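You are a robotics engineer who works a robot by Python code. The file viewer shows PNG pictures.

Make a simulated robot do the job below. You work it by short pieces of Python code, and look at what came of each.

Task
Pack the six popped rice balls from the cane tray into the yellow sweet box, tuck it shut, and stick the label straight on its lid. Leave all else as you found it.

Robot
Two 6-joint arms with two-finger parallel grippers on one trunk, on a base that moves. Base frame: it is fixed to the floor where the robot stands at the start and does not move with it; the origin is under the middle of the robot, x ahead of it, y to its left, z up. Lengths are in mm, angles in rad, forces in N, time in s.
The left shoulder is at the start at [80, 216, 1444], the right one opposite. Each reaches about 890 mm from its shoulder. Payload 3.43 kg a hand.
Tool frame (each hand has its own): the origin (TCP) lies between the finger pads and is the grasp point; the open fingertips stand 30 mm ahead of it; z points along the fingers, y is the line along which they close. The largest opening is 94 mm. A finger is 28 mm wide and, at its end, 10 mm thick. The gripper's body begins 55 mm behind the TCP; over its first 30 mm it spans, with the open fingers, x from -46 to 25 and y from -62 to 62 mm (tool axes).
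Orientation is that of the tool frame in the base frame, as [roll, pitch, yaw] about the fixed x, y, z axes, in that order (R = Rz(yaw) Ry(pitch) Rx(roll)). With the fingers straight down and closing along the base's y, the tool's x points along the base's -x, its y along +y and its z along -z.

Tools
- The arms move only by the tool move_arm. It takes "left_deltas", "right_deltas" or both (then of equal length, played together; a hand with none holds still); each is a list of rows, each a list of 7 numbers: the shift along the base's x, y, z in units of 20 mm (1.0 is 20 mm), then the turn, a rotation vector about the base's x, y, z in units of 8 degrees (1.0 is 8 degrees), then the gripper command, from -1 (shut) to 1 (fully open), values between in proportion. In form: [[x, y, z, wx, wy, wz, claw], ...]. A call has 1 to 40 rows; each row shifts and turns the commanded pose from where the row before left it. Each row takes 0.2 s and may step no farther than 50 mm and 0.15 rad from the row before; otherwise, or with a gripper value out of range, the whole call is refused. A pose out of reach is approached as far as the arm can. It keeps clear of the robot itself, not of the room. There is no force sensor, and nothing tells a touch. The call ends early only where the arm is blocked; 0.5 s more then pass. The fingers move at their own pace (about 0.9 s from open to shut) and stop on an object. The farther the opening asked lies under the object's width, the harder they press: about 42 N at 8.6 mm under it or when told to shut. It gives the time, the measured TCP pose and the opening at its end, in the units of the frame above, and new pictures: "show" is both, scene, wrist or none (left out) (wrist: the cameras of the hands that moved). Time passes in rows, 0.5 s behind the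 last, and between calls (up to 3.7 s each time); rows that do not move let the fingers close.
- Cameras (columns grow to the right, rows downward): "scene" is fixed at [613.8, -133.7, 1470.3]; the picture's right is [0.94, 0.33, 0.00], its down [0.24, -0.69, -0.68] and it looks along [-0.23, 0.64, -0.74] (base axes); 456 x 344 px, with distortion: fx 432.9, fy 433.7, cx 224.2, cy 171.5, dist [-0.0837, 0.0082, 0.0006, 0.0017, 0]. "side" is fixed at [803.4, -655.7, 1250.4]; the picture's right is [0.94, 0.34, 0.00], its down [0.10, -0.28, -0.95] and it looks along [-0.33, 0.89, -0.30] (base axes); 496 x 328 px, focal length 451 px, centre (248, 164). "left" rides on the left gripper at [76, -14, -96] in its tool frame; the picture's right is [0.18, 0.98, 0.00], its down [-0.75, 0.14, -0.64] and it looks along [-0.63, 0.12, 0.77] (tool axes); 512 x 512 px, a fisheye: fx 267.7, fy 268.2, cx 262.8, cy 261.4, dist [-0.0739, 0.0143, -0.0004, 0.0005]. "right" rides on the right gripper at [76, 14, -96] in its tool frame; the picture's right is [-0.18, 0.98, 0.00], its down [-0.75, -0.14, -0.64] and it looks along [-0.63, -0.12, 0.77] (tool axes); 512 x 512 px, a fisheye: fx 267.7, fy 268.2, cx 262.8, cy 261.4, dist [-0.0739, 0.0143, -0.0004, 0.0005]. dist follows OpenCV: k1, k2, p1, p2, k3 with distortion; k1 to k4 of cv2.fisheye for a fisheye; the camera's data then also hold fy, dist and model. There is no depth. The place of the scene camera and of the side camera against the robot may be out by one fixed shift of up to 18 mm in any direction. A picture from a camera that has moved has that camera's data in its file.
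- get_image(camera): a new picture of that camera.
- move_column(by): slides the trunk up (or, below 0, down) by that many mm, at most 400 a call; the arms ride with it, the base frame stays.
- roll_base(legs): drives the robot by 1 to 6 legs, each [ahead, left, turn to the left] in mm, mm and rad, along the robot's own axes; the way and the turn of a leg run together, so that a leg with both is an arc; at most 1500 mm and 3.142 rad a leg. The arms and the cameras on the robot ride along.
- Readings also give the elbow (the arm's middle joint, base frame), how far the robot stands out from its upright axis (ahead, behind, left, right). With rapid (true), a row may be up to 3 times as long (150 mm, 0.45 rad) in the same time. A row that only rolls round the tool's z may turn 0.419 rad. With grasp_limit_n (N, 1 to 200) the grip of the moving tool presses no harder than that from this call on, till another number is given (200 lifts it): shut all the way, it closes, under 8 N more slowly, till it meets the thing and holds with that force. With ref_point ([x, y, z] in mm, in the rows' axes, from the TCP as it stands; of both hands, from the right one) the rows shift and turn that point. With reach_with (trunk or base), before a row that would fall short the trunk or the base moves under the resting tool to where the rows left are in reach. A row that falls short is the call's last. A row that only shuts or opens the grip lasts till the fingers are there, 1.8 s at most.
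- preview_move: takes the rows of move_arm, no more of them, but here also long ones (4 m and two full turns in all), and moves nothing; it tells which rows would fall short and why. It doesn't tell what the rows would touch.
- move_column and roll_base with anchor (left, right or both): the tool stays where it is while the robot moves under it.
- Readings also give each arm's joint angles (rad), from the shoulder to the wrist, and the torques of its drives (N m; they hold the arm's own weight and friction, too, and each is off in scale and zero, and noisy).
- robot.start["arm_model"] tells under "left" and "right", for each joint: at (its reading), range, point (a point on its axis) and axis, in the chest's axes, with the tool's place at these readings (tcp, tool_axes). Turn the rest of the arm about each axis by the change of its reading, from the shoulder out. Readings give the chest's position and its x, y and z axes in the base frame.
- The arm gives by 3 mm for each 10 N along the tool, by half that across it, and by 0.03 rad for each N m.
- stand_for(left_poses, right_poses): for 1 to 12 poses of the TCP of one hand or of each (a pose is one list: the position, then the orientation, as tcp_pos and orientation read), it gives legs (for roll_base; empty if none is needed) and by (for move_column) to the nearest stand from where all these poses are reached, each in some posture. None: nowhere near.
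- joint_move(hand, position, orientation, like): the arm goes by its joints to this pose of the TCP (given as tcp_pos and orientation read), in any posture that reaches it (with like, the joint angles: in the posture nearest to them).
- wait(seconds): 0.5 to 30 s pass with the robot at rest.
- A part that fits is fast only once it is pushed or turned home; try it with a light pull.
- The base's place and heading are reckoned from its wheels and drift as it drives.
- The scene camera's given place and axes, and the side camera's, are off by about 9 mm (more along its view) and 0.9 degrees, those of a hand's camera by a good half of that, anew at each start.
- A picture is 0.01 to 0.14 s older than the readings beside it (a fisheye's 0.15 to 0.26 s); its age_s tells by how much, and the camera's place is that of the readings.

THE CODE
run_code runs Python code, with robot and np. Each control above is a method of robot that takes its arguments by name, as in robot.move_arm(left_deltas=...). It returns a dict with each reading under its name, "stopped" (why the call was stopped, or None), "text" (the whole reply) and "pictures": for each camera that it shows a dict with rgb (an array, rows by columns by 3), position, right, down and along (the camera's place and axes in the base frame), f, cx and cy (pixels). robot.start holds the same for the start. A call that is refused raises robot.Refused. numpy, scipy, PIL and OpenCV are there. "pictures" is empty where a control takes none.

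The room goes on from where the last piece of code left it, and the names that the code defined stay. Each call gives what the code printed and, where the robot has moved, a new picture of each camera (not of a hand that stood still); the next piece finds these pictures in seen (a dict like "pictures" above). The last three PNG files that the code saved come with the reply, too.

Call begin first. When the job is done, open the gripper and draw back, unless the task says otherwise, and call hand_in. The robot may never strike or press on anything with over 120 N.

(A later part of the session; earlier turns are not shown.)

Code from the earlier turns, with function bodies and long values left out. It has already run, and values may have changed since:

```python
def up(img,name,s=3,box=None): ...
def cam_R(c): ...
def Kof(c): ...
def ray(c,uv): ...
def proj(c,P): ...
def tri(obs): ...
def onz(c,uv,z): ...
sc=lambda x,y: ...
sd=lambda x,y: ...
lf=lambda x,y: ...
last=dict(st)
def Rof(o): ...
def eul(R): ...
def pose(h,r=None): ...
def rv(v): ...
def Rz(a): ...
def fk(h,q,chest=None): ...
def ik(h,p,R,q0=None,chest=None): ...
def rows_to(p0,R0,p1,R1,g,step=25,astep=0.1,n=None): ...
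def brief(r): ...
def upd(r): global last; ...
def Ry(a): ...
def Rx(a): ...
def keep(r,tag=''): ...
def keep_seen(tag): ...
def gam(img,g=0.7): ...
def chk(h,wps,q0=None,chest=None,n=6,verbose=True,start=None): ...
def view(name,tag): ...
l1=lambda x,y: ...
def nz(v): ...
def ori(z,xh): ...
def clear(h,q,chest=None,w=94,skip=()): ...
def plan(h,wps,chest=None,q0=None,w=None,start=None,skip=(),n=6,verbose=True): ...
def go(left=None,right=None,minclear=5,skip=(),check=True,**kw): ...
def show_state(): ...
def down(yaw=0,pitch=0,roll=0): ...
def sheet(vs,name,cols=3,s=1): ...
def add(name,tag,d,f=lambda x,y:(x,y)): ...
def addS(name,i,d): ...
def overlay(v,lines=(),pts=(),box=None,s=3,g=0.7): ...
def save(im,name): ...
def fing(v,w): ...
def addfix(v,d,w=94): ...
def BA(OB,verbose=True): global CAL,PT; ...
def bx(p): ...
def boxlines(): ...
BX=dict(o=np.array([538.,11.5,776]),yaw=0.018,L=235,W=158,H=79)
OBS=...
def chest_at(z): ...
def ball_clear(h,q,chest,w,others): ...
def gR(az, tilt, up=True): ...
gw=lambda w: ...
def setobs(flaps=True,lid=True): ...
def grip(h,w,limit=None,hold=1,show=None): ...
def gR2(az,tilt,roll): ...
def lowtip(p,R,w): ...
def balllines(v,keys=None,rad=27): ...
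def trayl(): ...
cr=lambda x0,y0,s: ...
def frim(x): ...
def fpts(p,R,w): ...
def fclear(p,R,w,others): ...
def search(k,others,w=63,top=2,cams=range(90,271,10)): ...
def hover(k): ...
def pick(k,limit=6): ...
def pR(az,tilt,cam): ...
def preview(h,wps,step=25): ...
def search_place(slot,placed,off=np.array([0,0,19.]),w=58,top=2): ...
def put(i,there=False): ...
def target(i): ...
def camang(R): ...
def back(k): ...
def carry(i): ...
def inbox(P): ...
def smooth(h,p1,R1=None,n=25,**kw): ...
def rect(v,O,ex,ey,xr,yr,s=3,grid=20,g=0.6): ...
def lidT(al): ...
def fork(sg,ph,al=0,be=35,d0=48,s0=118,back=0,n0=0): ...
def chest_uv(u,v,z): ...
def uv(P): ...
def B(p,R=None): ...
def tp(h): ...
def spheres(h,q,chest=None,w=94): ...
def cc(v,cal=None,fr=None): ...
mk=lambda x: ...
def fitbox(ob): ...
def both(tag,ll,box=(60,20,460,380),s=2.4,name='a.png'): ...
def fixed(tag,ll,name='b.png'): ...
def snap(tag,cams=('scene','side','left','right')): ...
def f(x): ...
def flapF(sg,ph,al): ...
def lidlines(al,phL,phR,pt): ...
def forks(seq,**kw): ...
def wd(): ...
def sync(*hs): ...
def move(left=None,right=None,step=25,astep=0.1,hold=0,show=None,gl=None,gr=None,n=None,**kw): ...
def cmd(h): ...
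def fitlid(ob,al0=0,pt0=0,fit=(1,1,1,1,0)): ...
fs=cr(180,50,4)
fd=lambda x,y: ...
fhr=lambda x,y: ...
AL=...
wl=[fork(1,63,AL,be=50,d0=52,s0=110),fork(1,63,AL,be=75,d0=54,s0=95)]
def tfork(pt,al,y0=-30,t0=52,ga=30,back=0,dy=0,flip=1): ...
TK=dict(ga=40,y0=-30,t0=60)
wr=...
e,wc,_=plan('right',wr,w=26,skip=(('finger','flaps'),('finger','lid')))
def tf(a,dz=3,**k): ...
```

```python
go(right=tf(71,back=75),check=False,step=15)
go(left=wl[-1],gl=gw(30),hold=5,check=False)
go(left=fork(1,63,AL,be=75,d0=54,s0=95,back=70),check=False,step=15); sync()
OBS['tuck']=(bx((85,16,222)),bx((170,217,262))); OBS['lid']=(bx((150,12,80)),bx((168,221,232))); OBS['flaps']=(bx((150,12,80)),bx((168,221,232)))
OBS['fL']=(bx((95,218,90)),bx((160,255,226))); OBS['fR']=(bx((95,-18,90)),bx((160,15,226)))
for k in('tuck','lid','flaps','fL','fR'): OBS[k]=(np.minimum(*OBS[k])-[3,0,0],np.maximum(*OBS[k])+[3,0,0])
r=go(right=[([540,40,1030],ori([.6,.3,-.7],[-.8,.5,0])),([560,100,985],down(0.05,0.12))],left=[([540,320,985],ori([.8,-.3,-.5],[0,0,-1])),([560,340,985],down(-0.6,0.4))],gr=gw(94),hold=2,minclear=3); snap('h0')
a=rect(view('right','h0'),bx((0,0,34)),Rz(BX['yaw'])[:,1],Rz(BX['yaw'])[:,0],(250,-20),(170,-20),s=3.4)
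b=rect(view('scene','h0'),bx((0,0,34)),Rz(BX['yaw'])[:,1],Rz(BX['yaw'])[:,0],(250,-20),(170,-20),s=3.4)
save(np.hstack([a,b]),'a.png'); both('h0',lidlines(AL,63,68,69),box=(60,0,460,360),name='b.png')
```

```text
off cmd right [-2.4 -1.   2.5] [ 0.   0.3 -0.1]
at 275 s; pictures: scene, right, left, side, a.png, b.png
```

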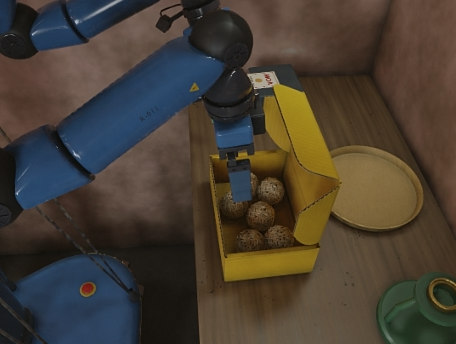

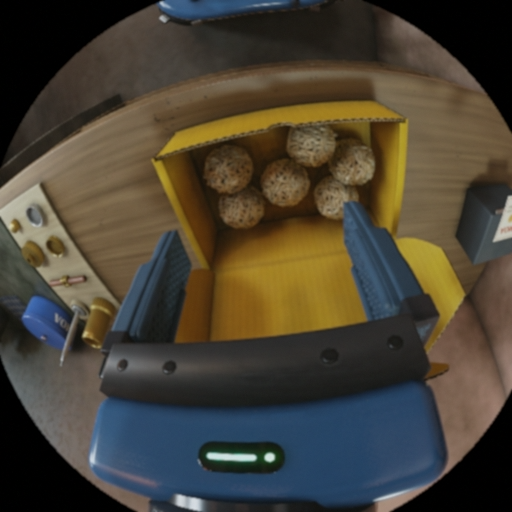

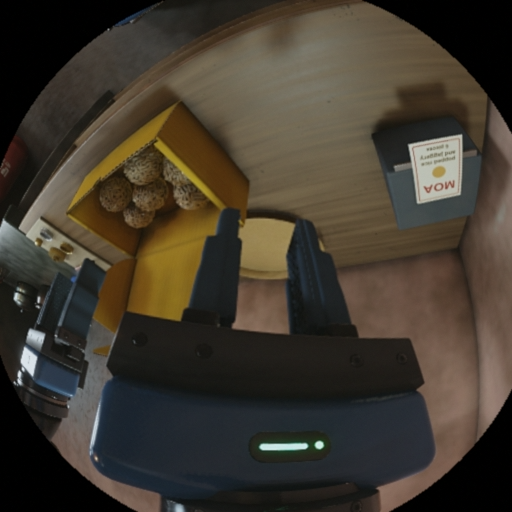

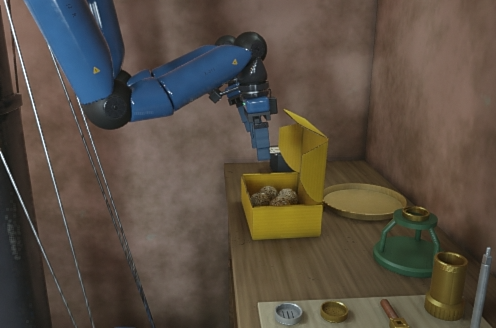

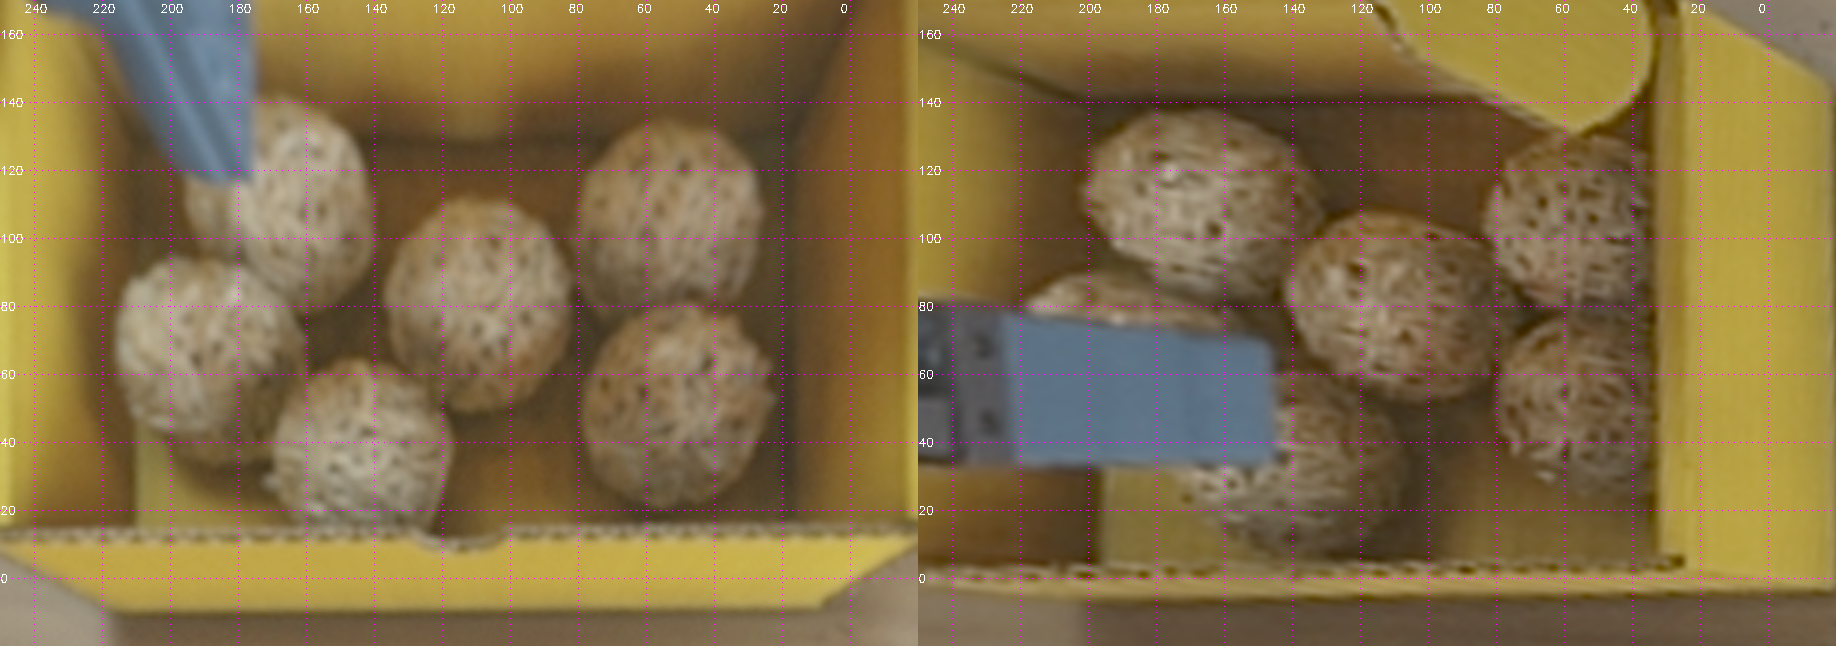

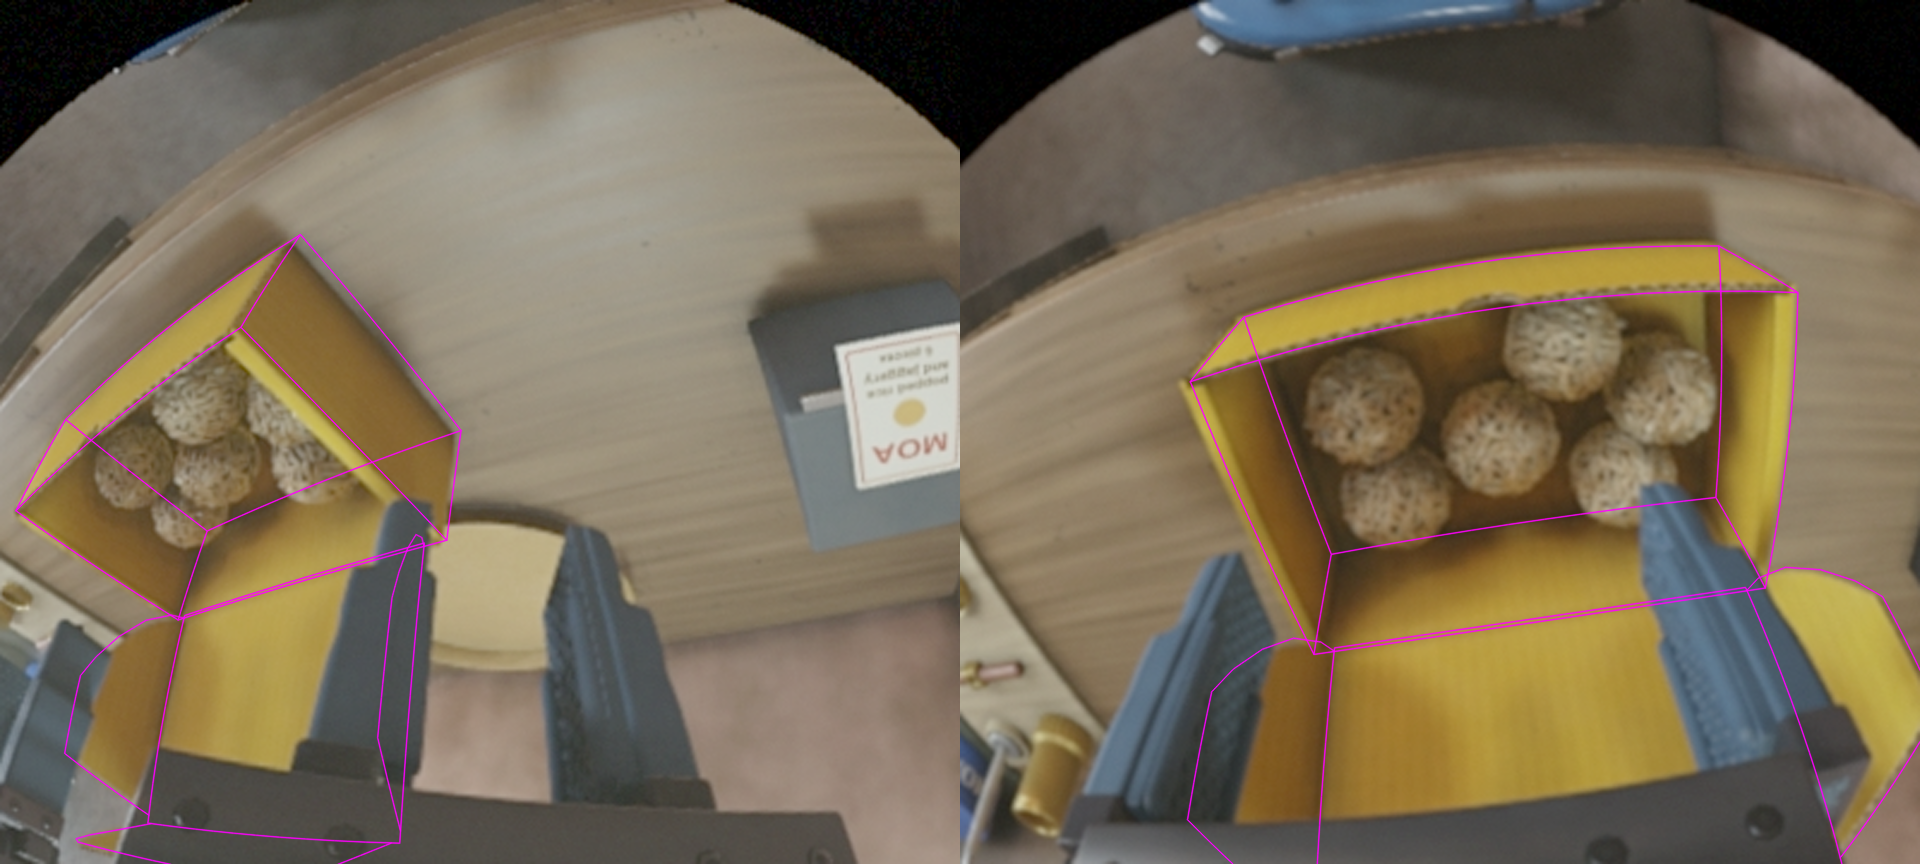

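```python
def bp(x,y,z): p=bx((x,y,0)); p[2]=z; return p
yw=np.degrees(BX['yaw'])
R1=pR(yw,14,270+yw); R0=pR(yw,3,270+yw)
go(left=([560,380,1000],down(-0.6,0.4)),right=(bp(14,101,925),R1),gr=-1,hold=3,minclear=0,astep=0.12,grasp_limit_n=10)
SB=('bfront','bL','bR',('finger','table'))
go(right=(bp(26,101,838),R1),step=15,skip=SB)
go(right=(bp(66,108,838),R1),step=5,skip=SB,hold=1)
go(right=[(bp(56,108,840),R1),(bp(35,108,915),R1)],step=15,skip=SB)
go(right=(bp(2,192,915),R0),gr=gw(18),step=20,skip=SB,hold=2); snap('h1',('right','scene'))
a=rect(view('right','h1'),bx((0,0,34)),Rz(BX['yaw'])[:,1],Rz(BX['yaw'])[:,0],(250,-20),(170,-20),s=3.4)
b=rect(view('scene','h1'),bx((0,0,34)),Rz(BX['yaw'])[:,1],Rz(BX['yaw'])[:,0],(250,-20),(170,-20),s=3.4)
save(np.hstack([a,b]),'a.png'); save(overlay(view('right','h1'),boxlines(),s=2),'b.png')
```

```text
off cmd right [ 1.4 -0.9  2.3] [-0.2 -0.   0.1]
at 287 s; pictures: scene, right, left, side, a.png, b.png
```

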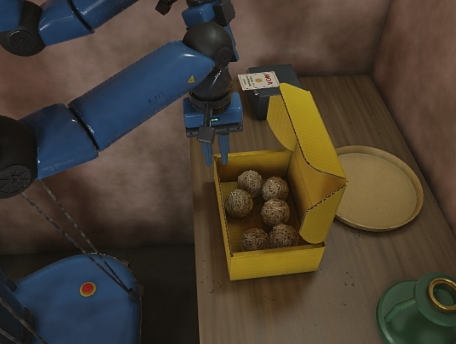

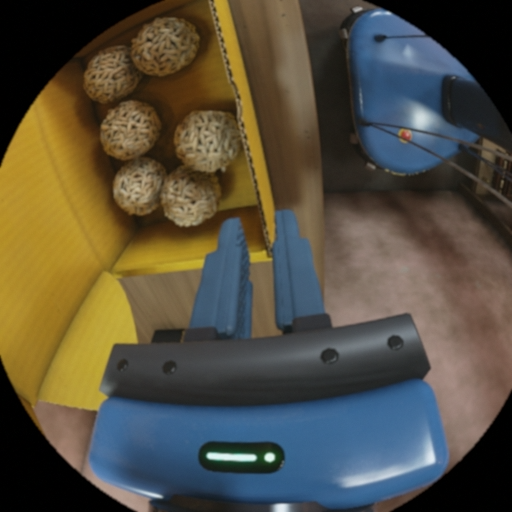

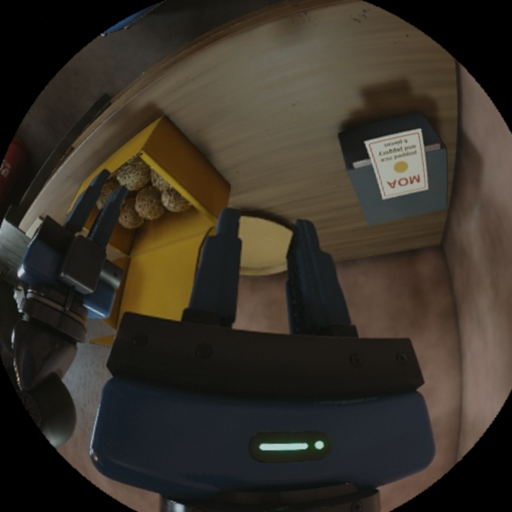

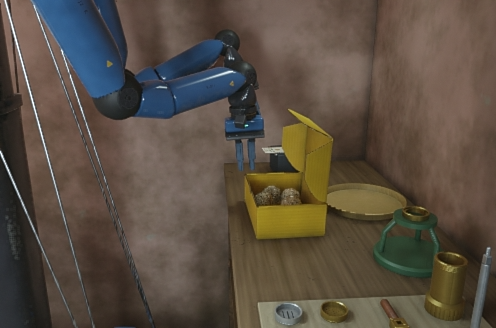

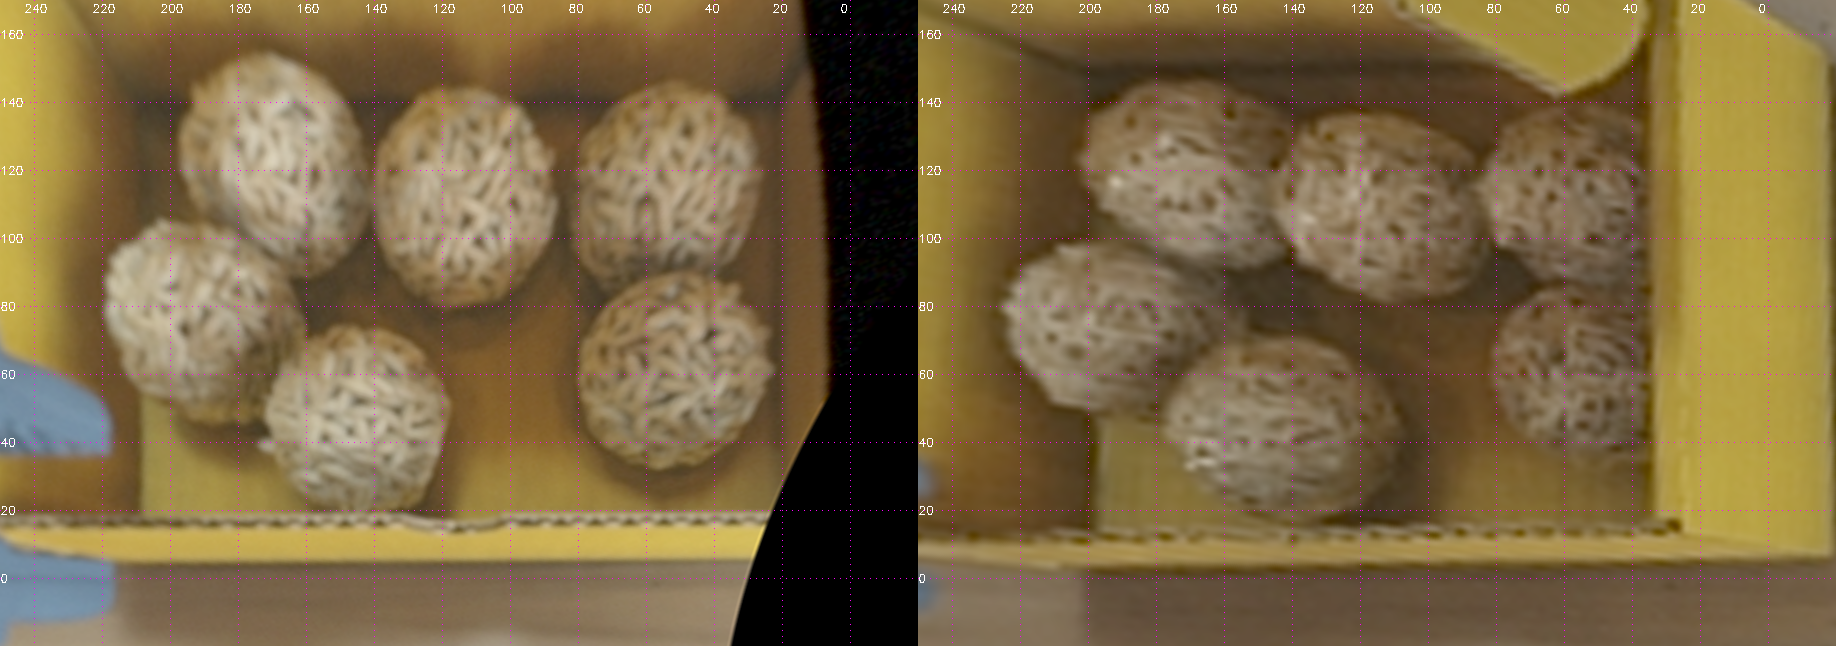

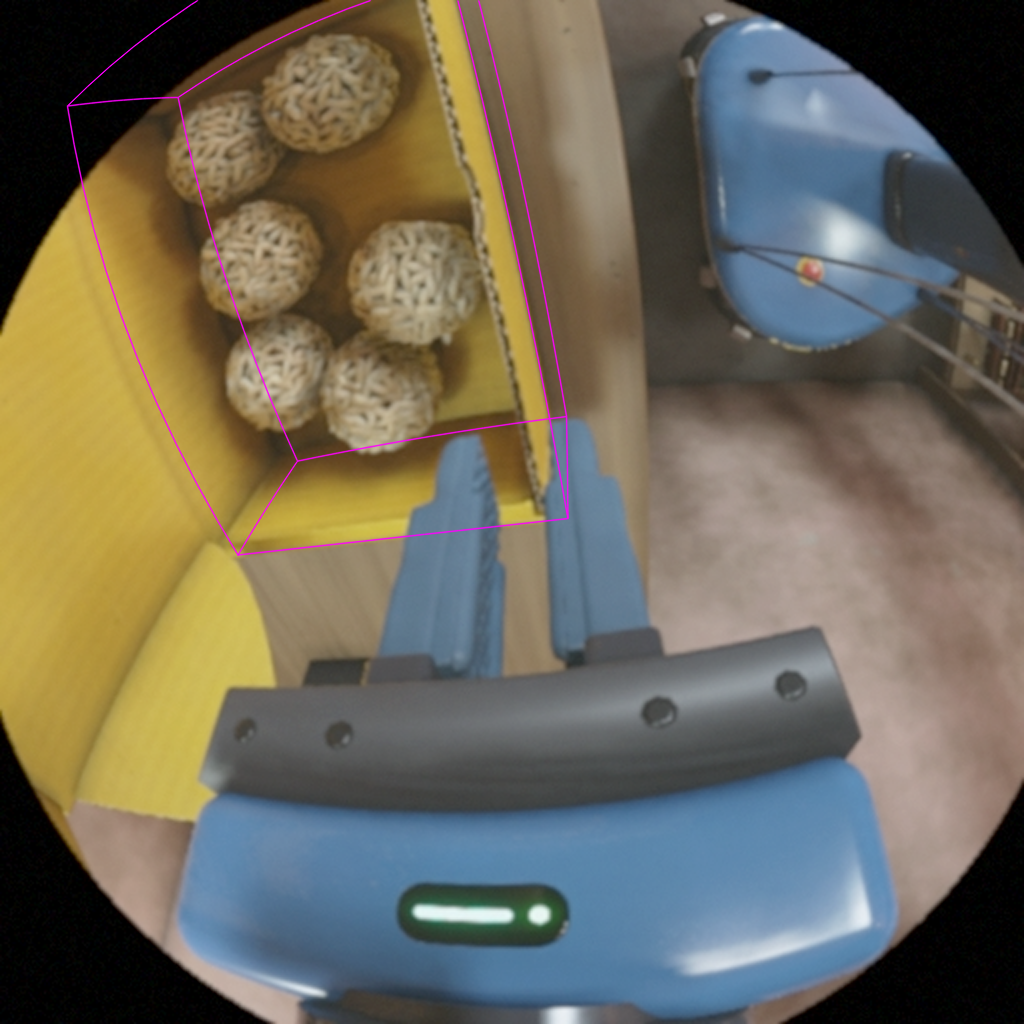

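```python
BX['o']=BX['o']+Rz(BX['yaw'])@np.array([9,0.5,0]); snap('h1',('side','left'))
fixed('h1',boxlines()+lidlines(AL,63,68,69),name='a.png'); both('h1',lidlines(AL,63,68,69),box=(20,0,420,360),name='b.png')
```

```text
at 287 s; pictures: a.png, b.png
```

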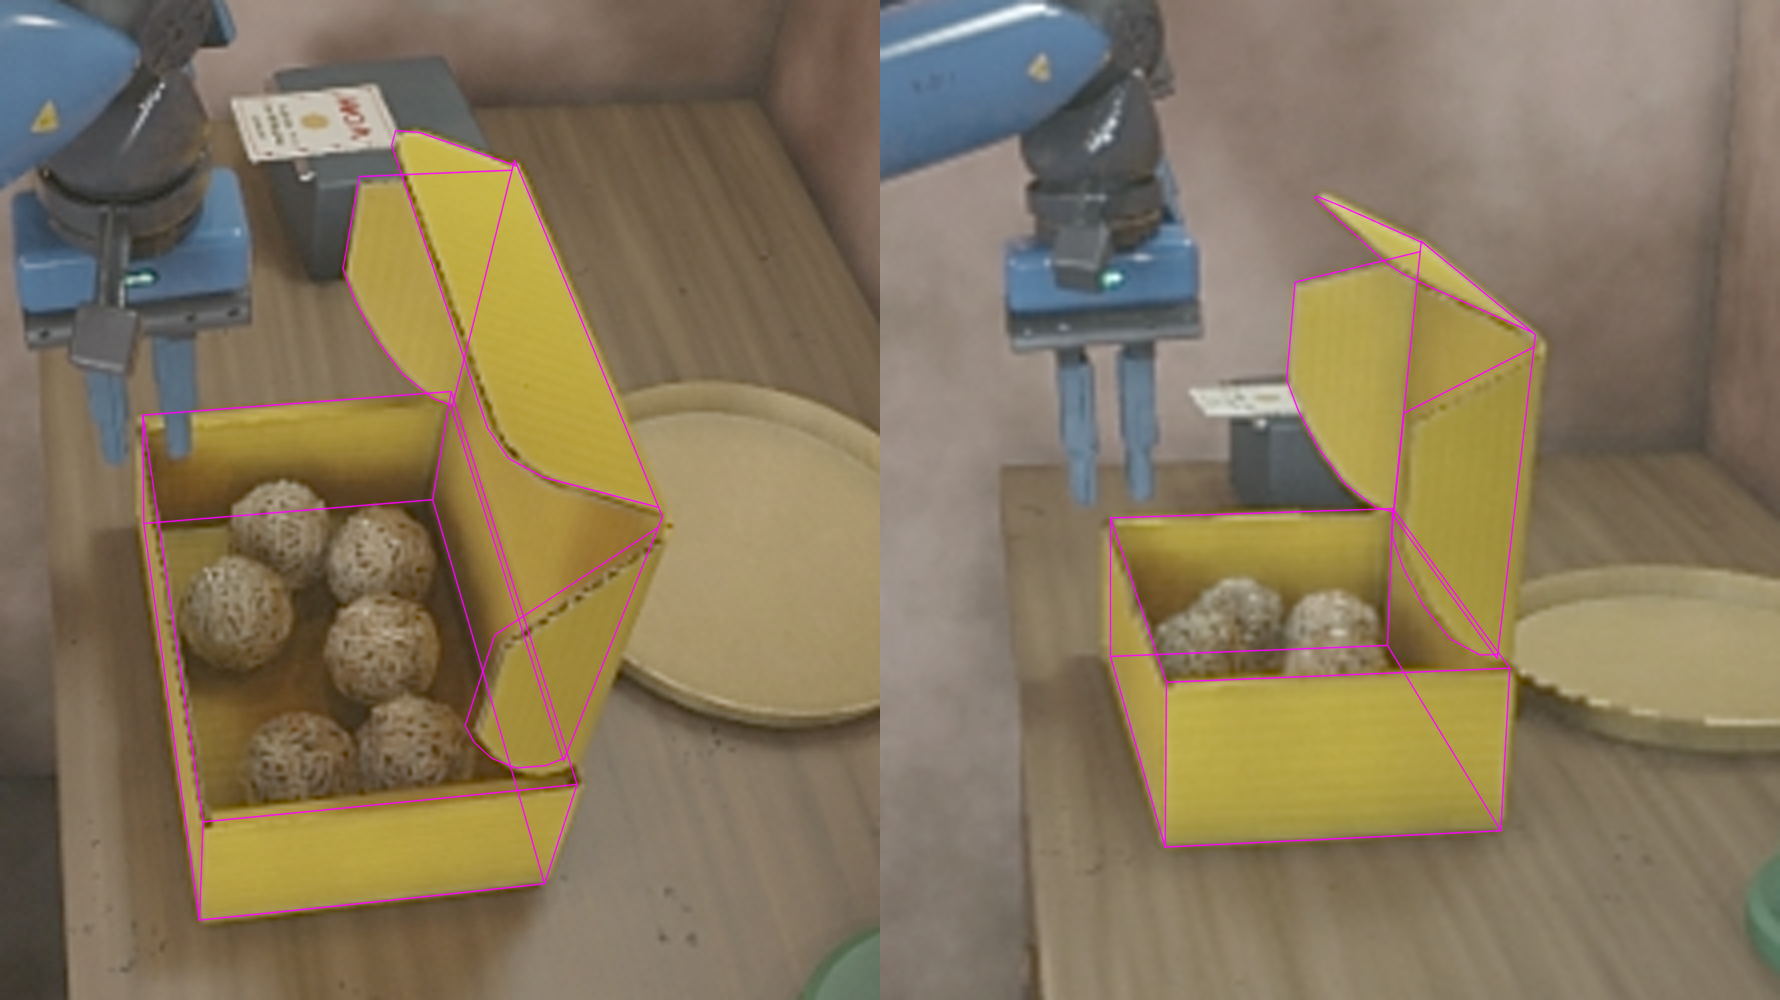

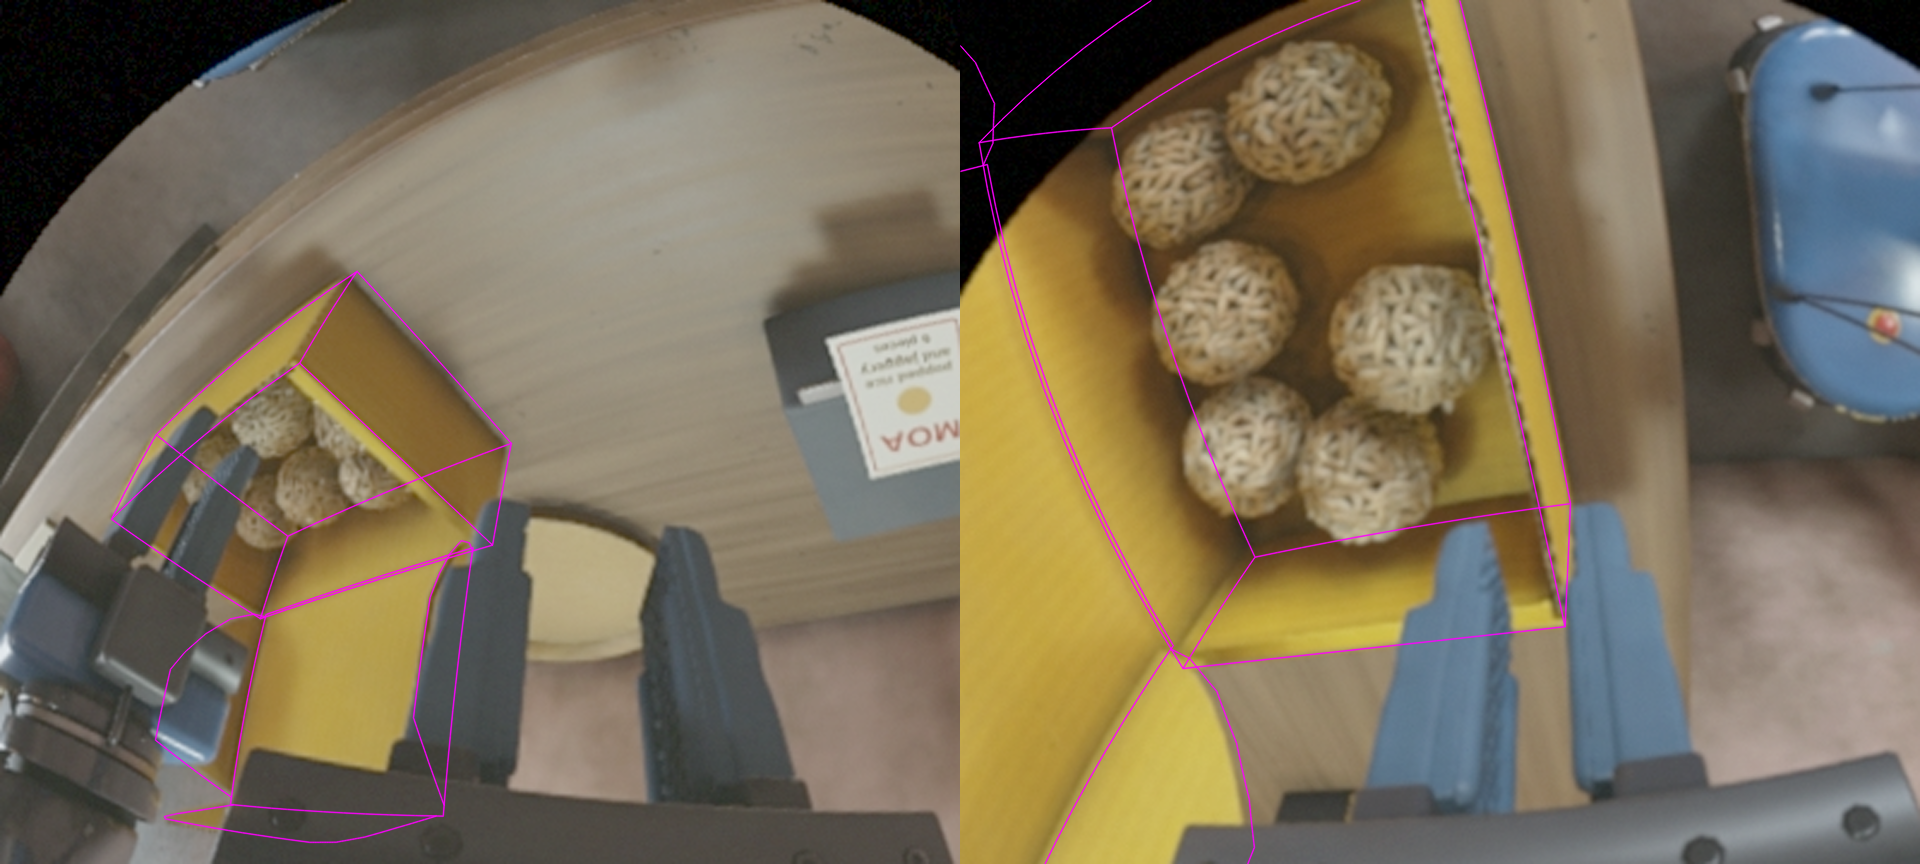

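```python
def lidobs():
    OBS['tuck']=(bx((85,16,222)),bx((170,217,262))); OBS['lid']=(bx((150,12,80)),bx((168,221,232))); OBS['flaps']=(bx((150,12,80)),bx((168,221,232)))
    OBS['fL']=(bx((95,218,90)),bx((160,255,226))); OBS['fR']=(bx((95,-18,90)),bx((160,15,226)))
    for k in('tuck','lid','flaps','fL','fR'): OBS[k]=(np.minimum(*OBS[k])-[3,0,0],np.maximum(*OBS[k])+[3,0,0])
setobs(); lidobs(); sync('right')
go(right=[(bp(2,196,900),R0),(bp(2,196,840),R0)],step=15,skip=SB)
go(right=(bp(2,138,840),R0),step=5,skip=SB)
go(right=(bp(2,138,840),R0),gr=gw(26),hold=3,skip=SB)
go(right=[(bp(2,138,840),R0)],gr=gw(34),hold=3,skip=SB)
go(right=[(bp(-2,138,845),R0),(bp(-2,138,925),R0)],step=15,skip=SB,hold=3); snap('h2')
a=rect(view('right','h2'),bx((0,0,34)),Rz(BX['yaw'])[:,1],Rz(BX['yaw'])[:,0],(250,-20),(170,-20),s=3.4)
b=rect(view('scene','h2'),bx((0,0,34)),Rz(BX['yaw'])[:,1],Rz(BX['yaw'])[:,0],(250,-20),(170,-20),s=3.4)
save(np.hstack([a,b]),'a.png'); fixed('h2',boxlines()+lidlines(AL,63,68,69),name='b.png')
```

```text
at 296 s; pictures: scene, right, side, a.png, b.png
```

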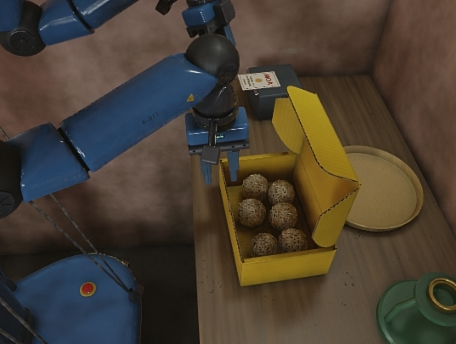

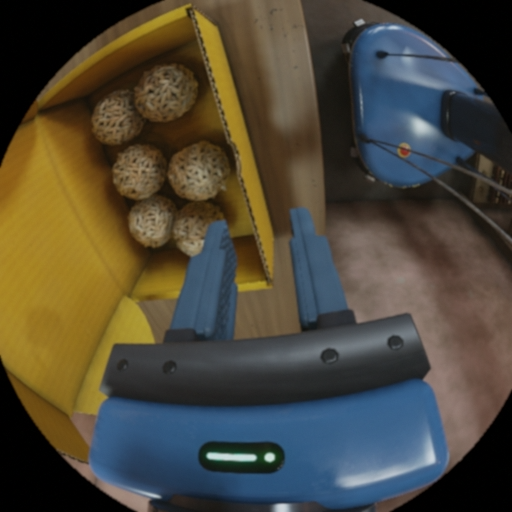

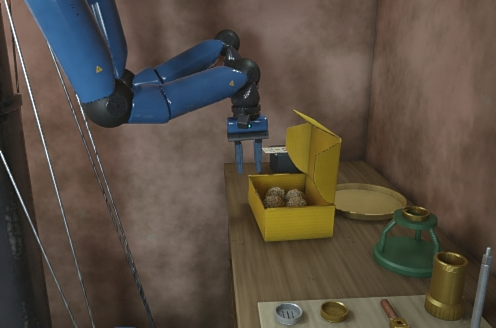

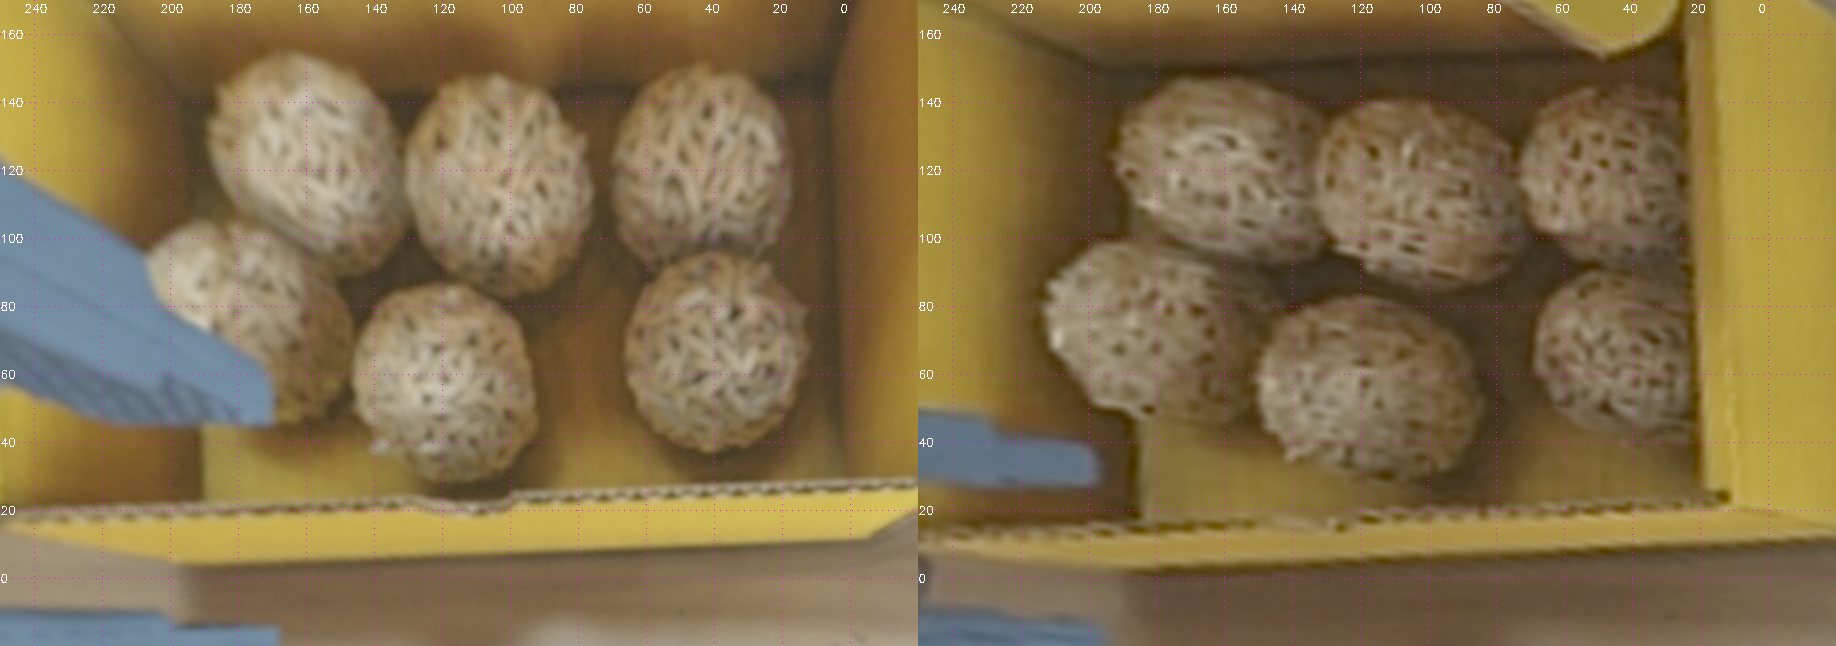

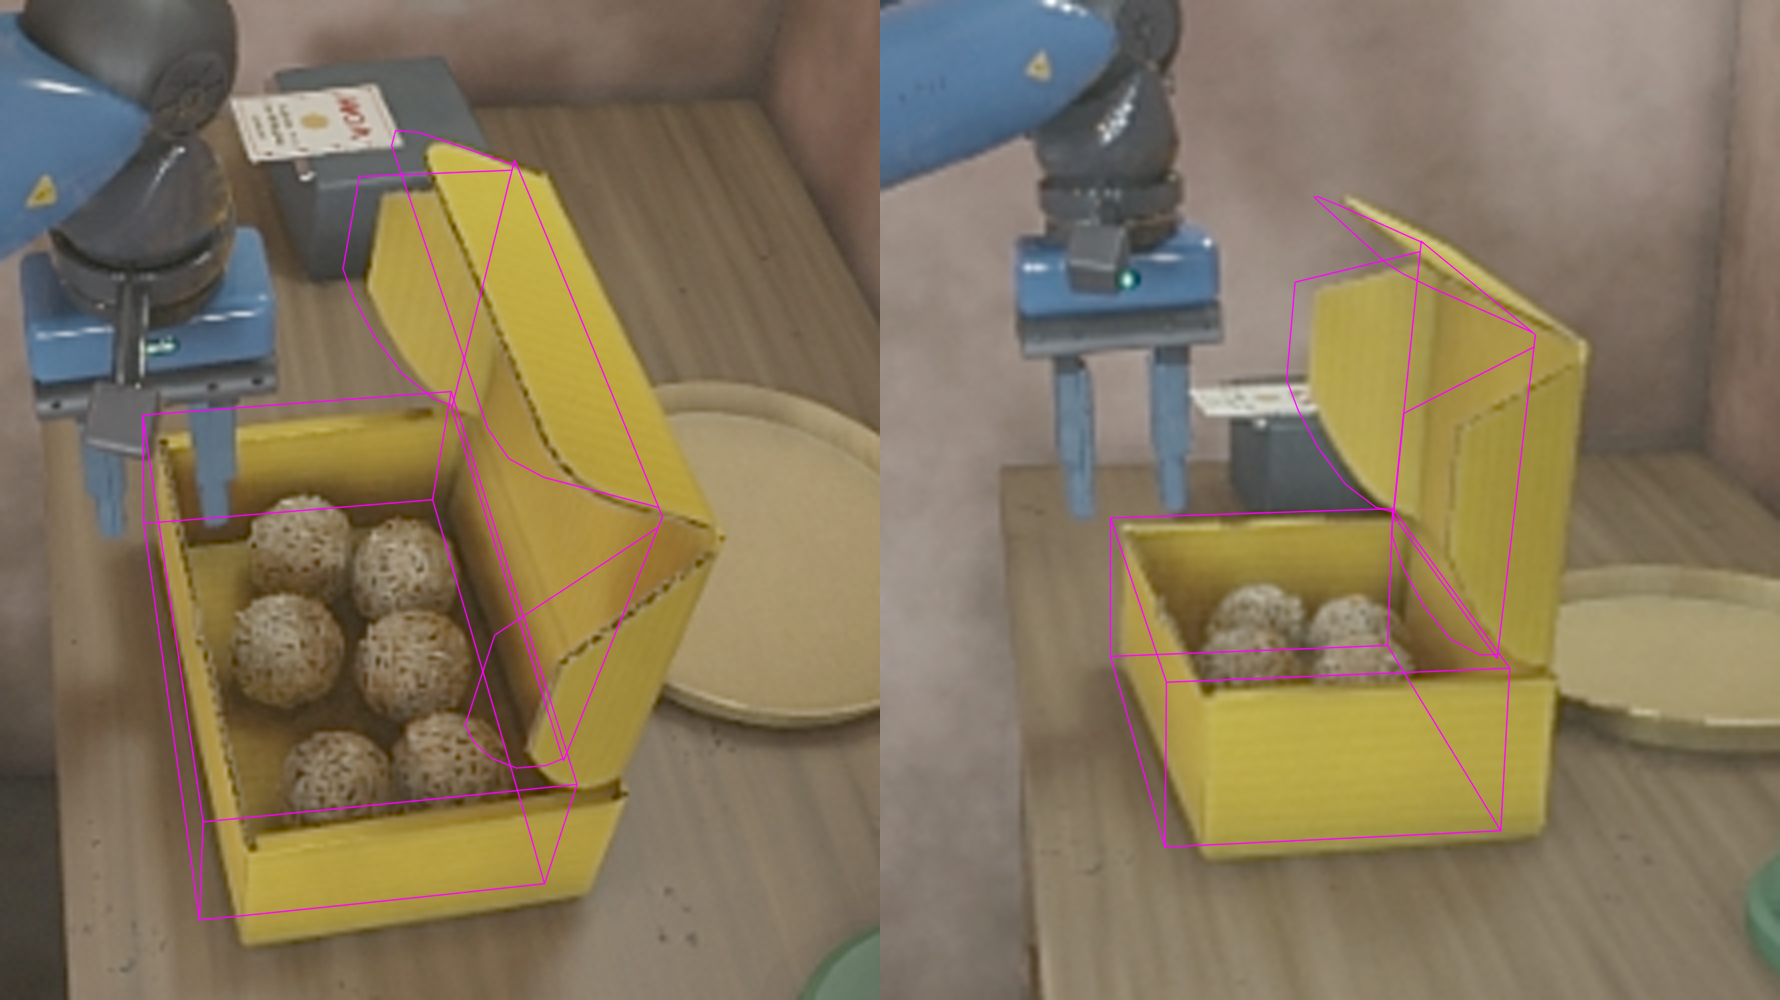

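```python
vs,vd=view('scene','h2'),view('side','h2'); vb=view('right','h2')
AL,_=fitlid([(vs,'b',(0,0,0),fs(242,945)),(vs,'b',(1,0,0),fs(590,896)),(vs,'b',(1,0,1),fs(627,795)),(vs,'b',(0,1,1),fs(157,441)),(vs,'l',(-104.5,150.5),fs(718,535)),(vs,'l',(104.5,150.5),fs(543,173)),
 (vd,'b',(0,1,1),fd(1120,525)),(vd,'b',(0,0,1),fd(1206,690)),(vd,'b',(0,0,0),fd(1206,858)),(vd,'b',(1,0,0),fd(1542,835)),(vd,'b',(1,0,1),fd(1555,677)),(vd,'l',(-104.5,150.5),fd(1582,345)),
 (vb,'b',(0,1,1),(272,287)),(vb,'b',(0,0,1),(189,4))],al0=-3.5)
setobs(); lidobs()
FK=dict(be=48,d0=55,s0=118)
wl=[fork(1,63,AL,back=70,**FK),fork(1,63,AL,**FK)]; wr=[([550,-20,985],pR(10,30,225)),fork(-1,68,AL,back=70,**FK),fork(-1,68,AL,**FK)]
plan('left',wl,w=30); plan('right',wr,w=30)
for h,sg in(('left',1),('right',-1)):
    w=[fork(sg,65,AL,**FK),fork(sg,95,0,**FK),fork(sg,95,15,**FK),fork(sg,95,30,**FK),fork(sg,92,45,**FK)]
    plan(h,w,start=w[0],q0=[0,0.1,0,1.8,.3,-1.2,-.3],w=7,skip=('lid','flaps','fL','fR','tuck'))
```

```text
o [567.9  -5.5] yaw 0.095 al -4.2 pt 0.0 res [ 0.6  1.  -1.3 -0.  -2.1  2.3  1.6 -1.8  1.  -1.5 -1.3 -0.7  2.6  0.7
  1.5  1.8  0.6 -0.3  0.2 -0.5 -1.  -1.1  0.1 -2.6  0.7 -0.5  0.3 -0.6]
left 0 [-0.07, -0.02, 0.0, 2.02, 0.25, -1.27, -0.28] [('finger/fL', 14), ('finger/tuck', 22), ('finger/lid', 81)]
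left 1 [-0.12, 0.07, 0.0, 1.75, 0.24, -1.09, -0.28] [('finger/fL', -9), ('finger/tuck', -2), ('body/tuck', 21)]
ik err 0.0
right 0 [-0.14, -0.12, 0.0, 2.09, 0.01, -1.44, -0.7] [('body/tuck', 51), ('finger/bfront', 51), ('finger/tuck', 74)]
right 1 [0.05, 0.05, 0.0, 1.94, 0.38, -1.32, -0.47] [('finger/tuck', 11), ('finger/fR', 15), ('finger/lid', 62)]
right 2 [-0.02, 0.13, 0.0, 1.68, 0.36, -1.13, -0.48] [('finger/fR', -9), ('finger/tuck', -4), ('body/tuck', 5)]
ik err 0.0
left 0 [-0.14, 0.07, 0.0, 1.76, 0.19, -1.08, -0.22] [('finger/bL', 93), ('finger/bback', 97), ('cam/bL', 122)]
left 1 [-0.43, 0.07, 0.0, 1.71, -0.5, -1.1, 0.67] [('finger/bL', 90), ('finger/bback', 97), ('cam/bfront', 107)]
left 2 [-0.52, -0.07, 0.0, 1.68, -0.86, -0.83, 1.05] [('cam/bfront', 69), ('finger/bL', 76), ('cam/bL', 77)]
left 3 [-0.6, -0.12, 0.0, 1.48, -1.48, -0.74, 1.69] [('cam/bfront', 45), ('cam/bL', 55), ('finger/bL', 56)]
left 4 [-0.62, -0.06, 0.0, 1.13, -2.11, -0.89, 2.31] [('cam/table', 16), ('finger/bfront', 26), ('finger/bL', 26)]
ik err 0.0
right 0 [0.01, 0.15, 0.0, 1.66, 0.42, -1.15, -0.56] [('finger/bR', 92), ('finger/bback', 94), ('finger/green', 96)]
right 1 [-0.27, 0.05, 0.0, 1.74, -0.24, -0.98, 0.32] [('finger/bR', 90), ('finger/bback', 92), ('finger/green', 99)]
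right 2 [-0.3, -0.11, 0.0, 1.72, -0.48, -0.58, 0.57] [('cam/bfront', 62), ('cam/bR', 74), ('finger/bR', 76)]
right 3 [-0.33, -0.18, 0.0, 1.54, -1.52, -0.31, 1.63] [('cam/bfront', 32), ('cam/bR', 52), ('finger/bR', 56)]
right 4 [-0.31, -0.12, 0.0, 1.2, -2.69, -0.6, 2.77] [('cam/table', 15), ('body/bfront', 20), ('finger/bfront', 25)]
ik err 0.0
at 296 s; pictures: none, as the robot has not moved
```

```python
BXc=dict(BX); BXn=dict(BX,o=np.array([552.,15,776]),yaw=0.012)
BX.update(BXn); setobs()
for zc in(1380,1340):
  ch=(np.array(last['chest position'])*[1,1,0]+[0,0,zc],np.array(last['chest axes']).T)
  for h,sg in(('right',-1),):
    w=[fork(sg,65,AL,**FK),fork(sg,97,0,**FK),fork(sg,97,15,**FK),fork(sg,97,30,**FK),fork(sg,93,45,**FK)]
    plan(h,w,start=w[0],q0=[0,0.1,0,1.8,.3,-1.2,-.3],w=7,skip=('lid','flaps','fL','fR','tuck'),chest=ch)
BX.update(BXc); setobs(); lidobs()
go(right=wr[0],gr=gw(30),astep=0.12)
r=upd(robot.move_column(by=-70,anchor='both')); sync()
go(left=wl[0],right=wr[1],gl=gw(30),check=False,hold=1); snap('i0')
both('i0',lidlines(AL,63,68,69),box=(60,0,460,360))
```

```text
right 0 [-0.05, 0.13, 0.0, 1.88, 0.3, -1.29, -0.35] [('finger/bR', 93), ('finger/bback', 97), ('finger/green', 111)]
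right 1 [-0.36, 0.08, 0.0, 1.89, -0.37, -1.22, 0.47] [('finger/bR', 90), ('finger/bback', 97), ('cam/bfront', 107)]
right 2 [-0.43, -0.1, 0.0, 1.89, -0.63, -0.86, 0.74] [('cam/bfront', 70), ('finger/bR', 76), ('cam/bR', 78)]
right 3 [-0.49, -0.2, 0.0, 1.75, -1.22, -0.6, 1.35] [('cam/bfront', 46), ('finger/bR', 56), ('cam/bR', 56)]
right 4 [-0.48, -0.21, 0.0, 1.48, -2.13, -0.61, 2.23] [('cam/table', 16), ('finger/bfront', 26), ('finger/bR', 26)]
ik err 0.0
right 0 [-0.05, 0.17, 0.0, 1.96, 0.29, -1.41, -0.32] [('finger/bR', 93), ('finger/bback', 97), ('finger/green', 111)]
right 1 [-0.36, 0.12, 0.0, 1.98, -0.36, -1.33, 0.42] [('finger/bR', 90), ('finger/bback', 97), ('cam/bfront', 107)]
right 2 [-0.43, -0.08, 0.0, 2.0, -0.57, -0.97, 0.65] [('cam/bfront', 70), ('finger/bR', 76), ('cam/bR', 78)]
right 3 [-0.49, -0.21, 0.0, 1.88, -1.07, -0.65, 1.16] [('cam/bfront', 46), ('finger/bR', 56), ('cam/bR', 56)]
right 4 [-0.48, -0.24, 0.0, 1.65, -1.95, -0.55, 2.02] [('cam/table', 16), ('finger/bfront', 26), ('finger/bR', 26)]
ik err 0.0
off cmd right [-3.1 -0.3  1.4] [0.1 0.3 0.1]
at 302 s; pictures: scene, right, left, side, a.png
```

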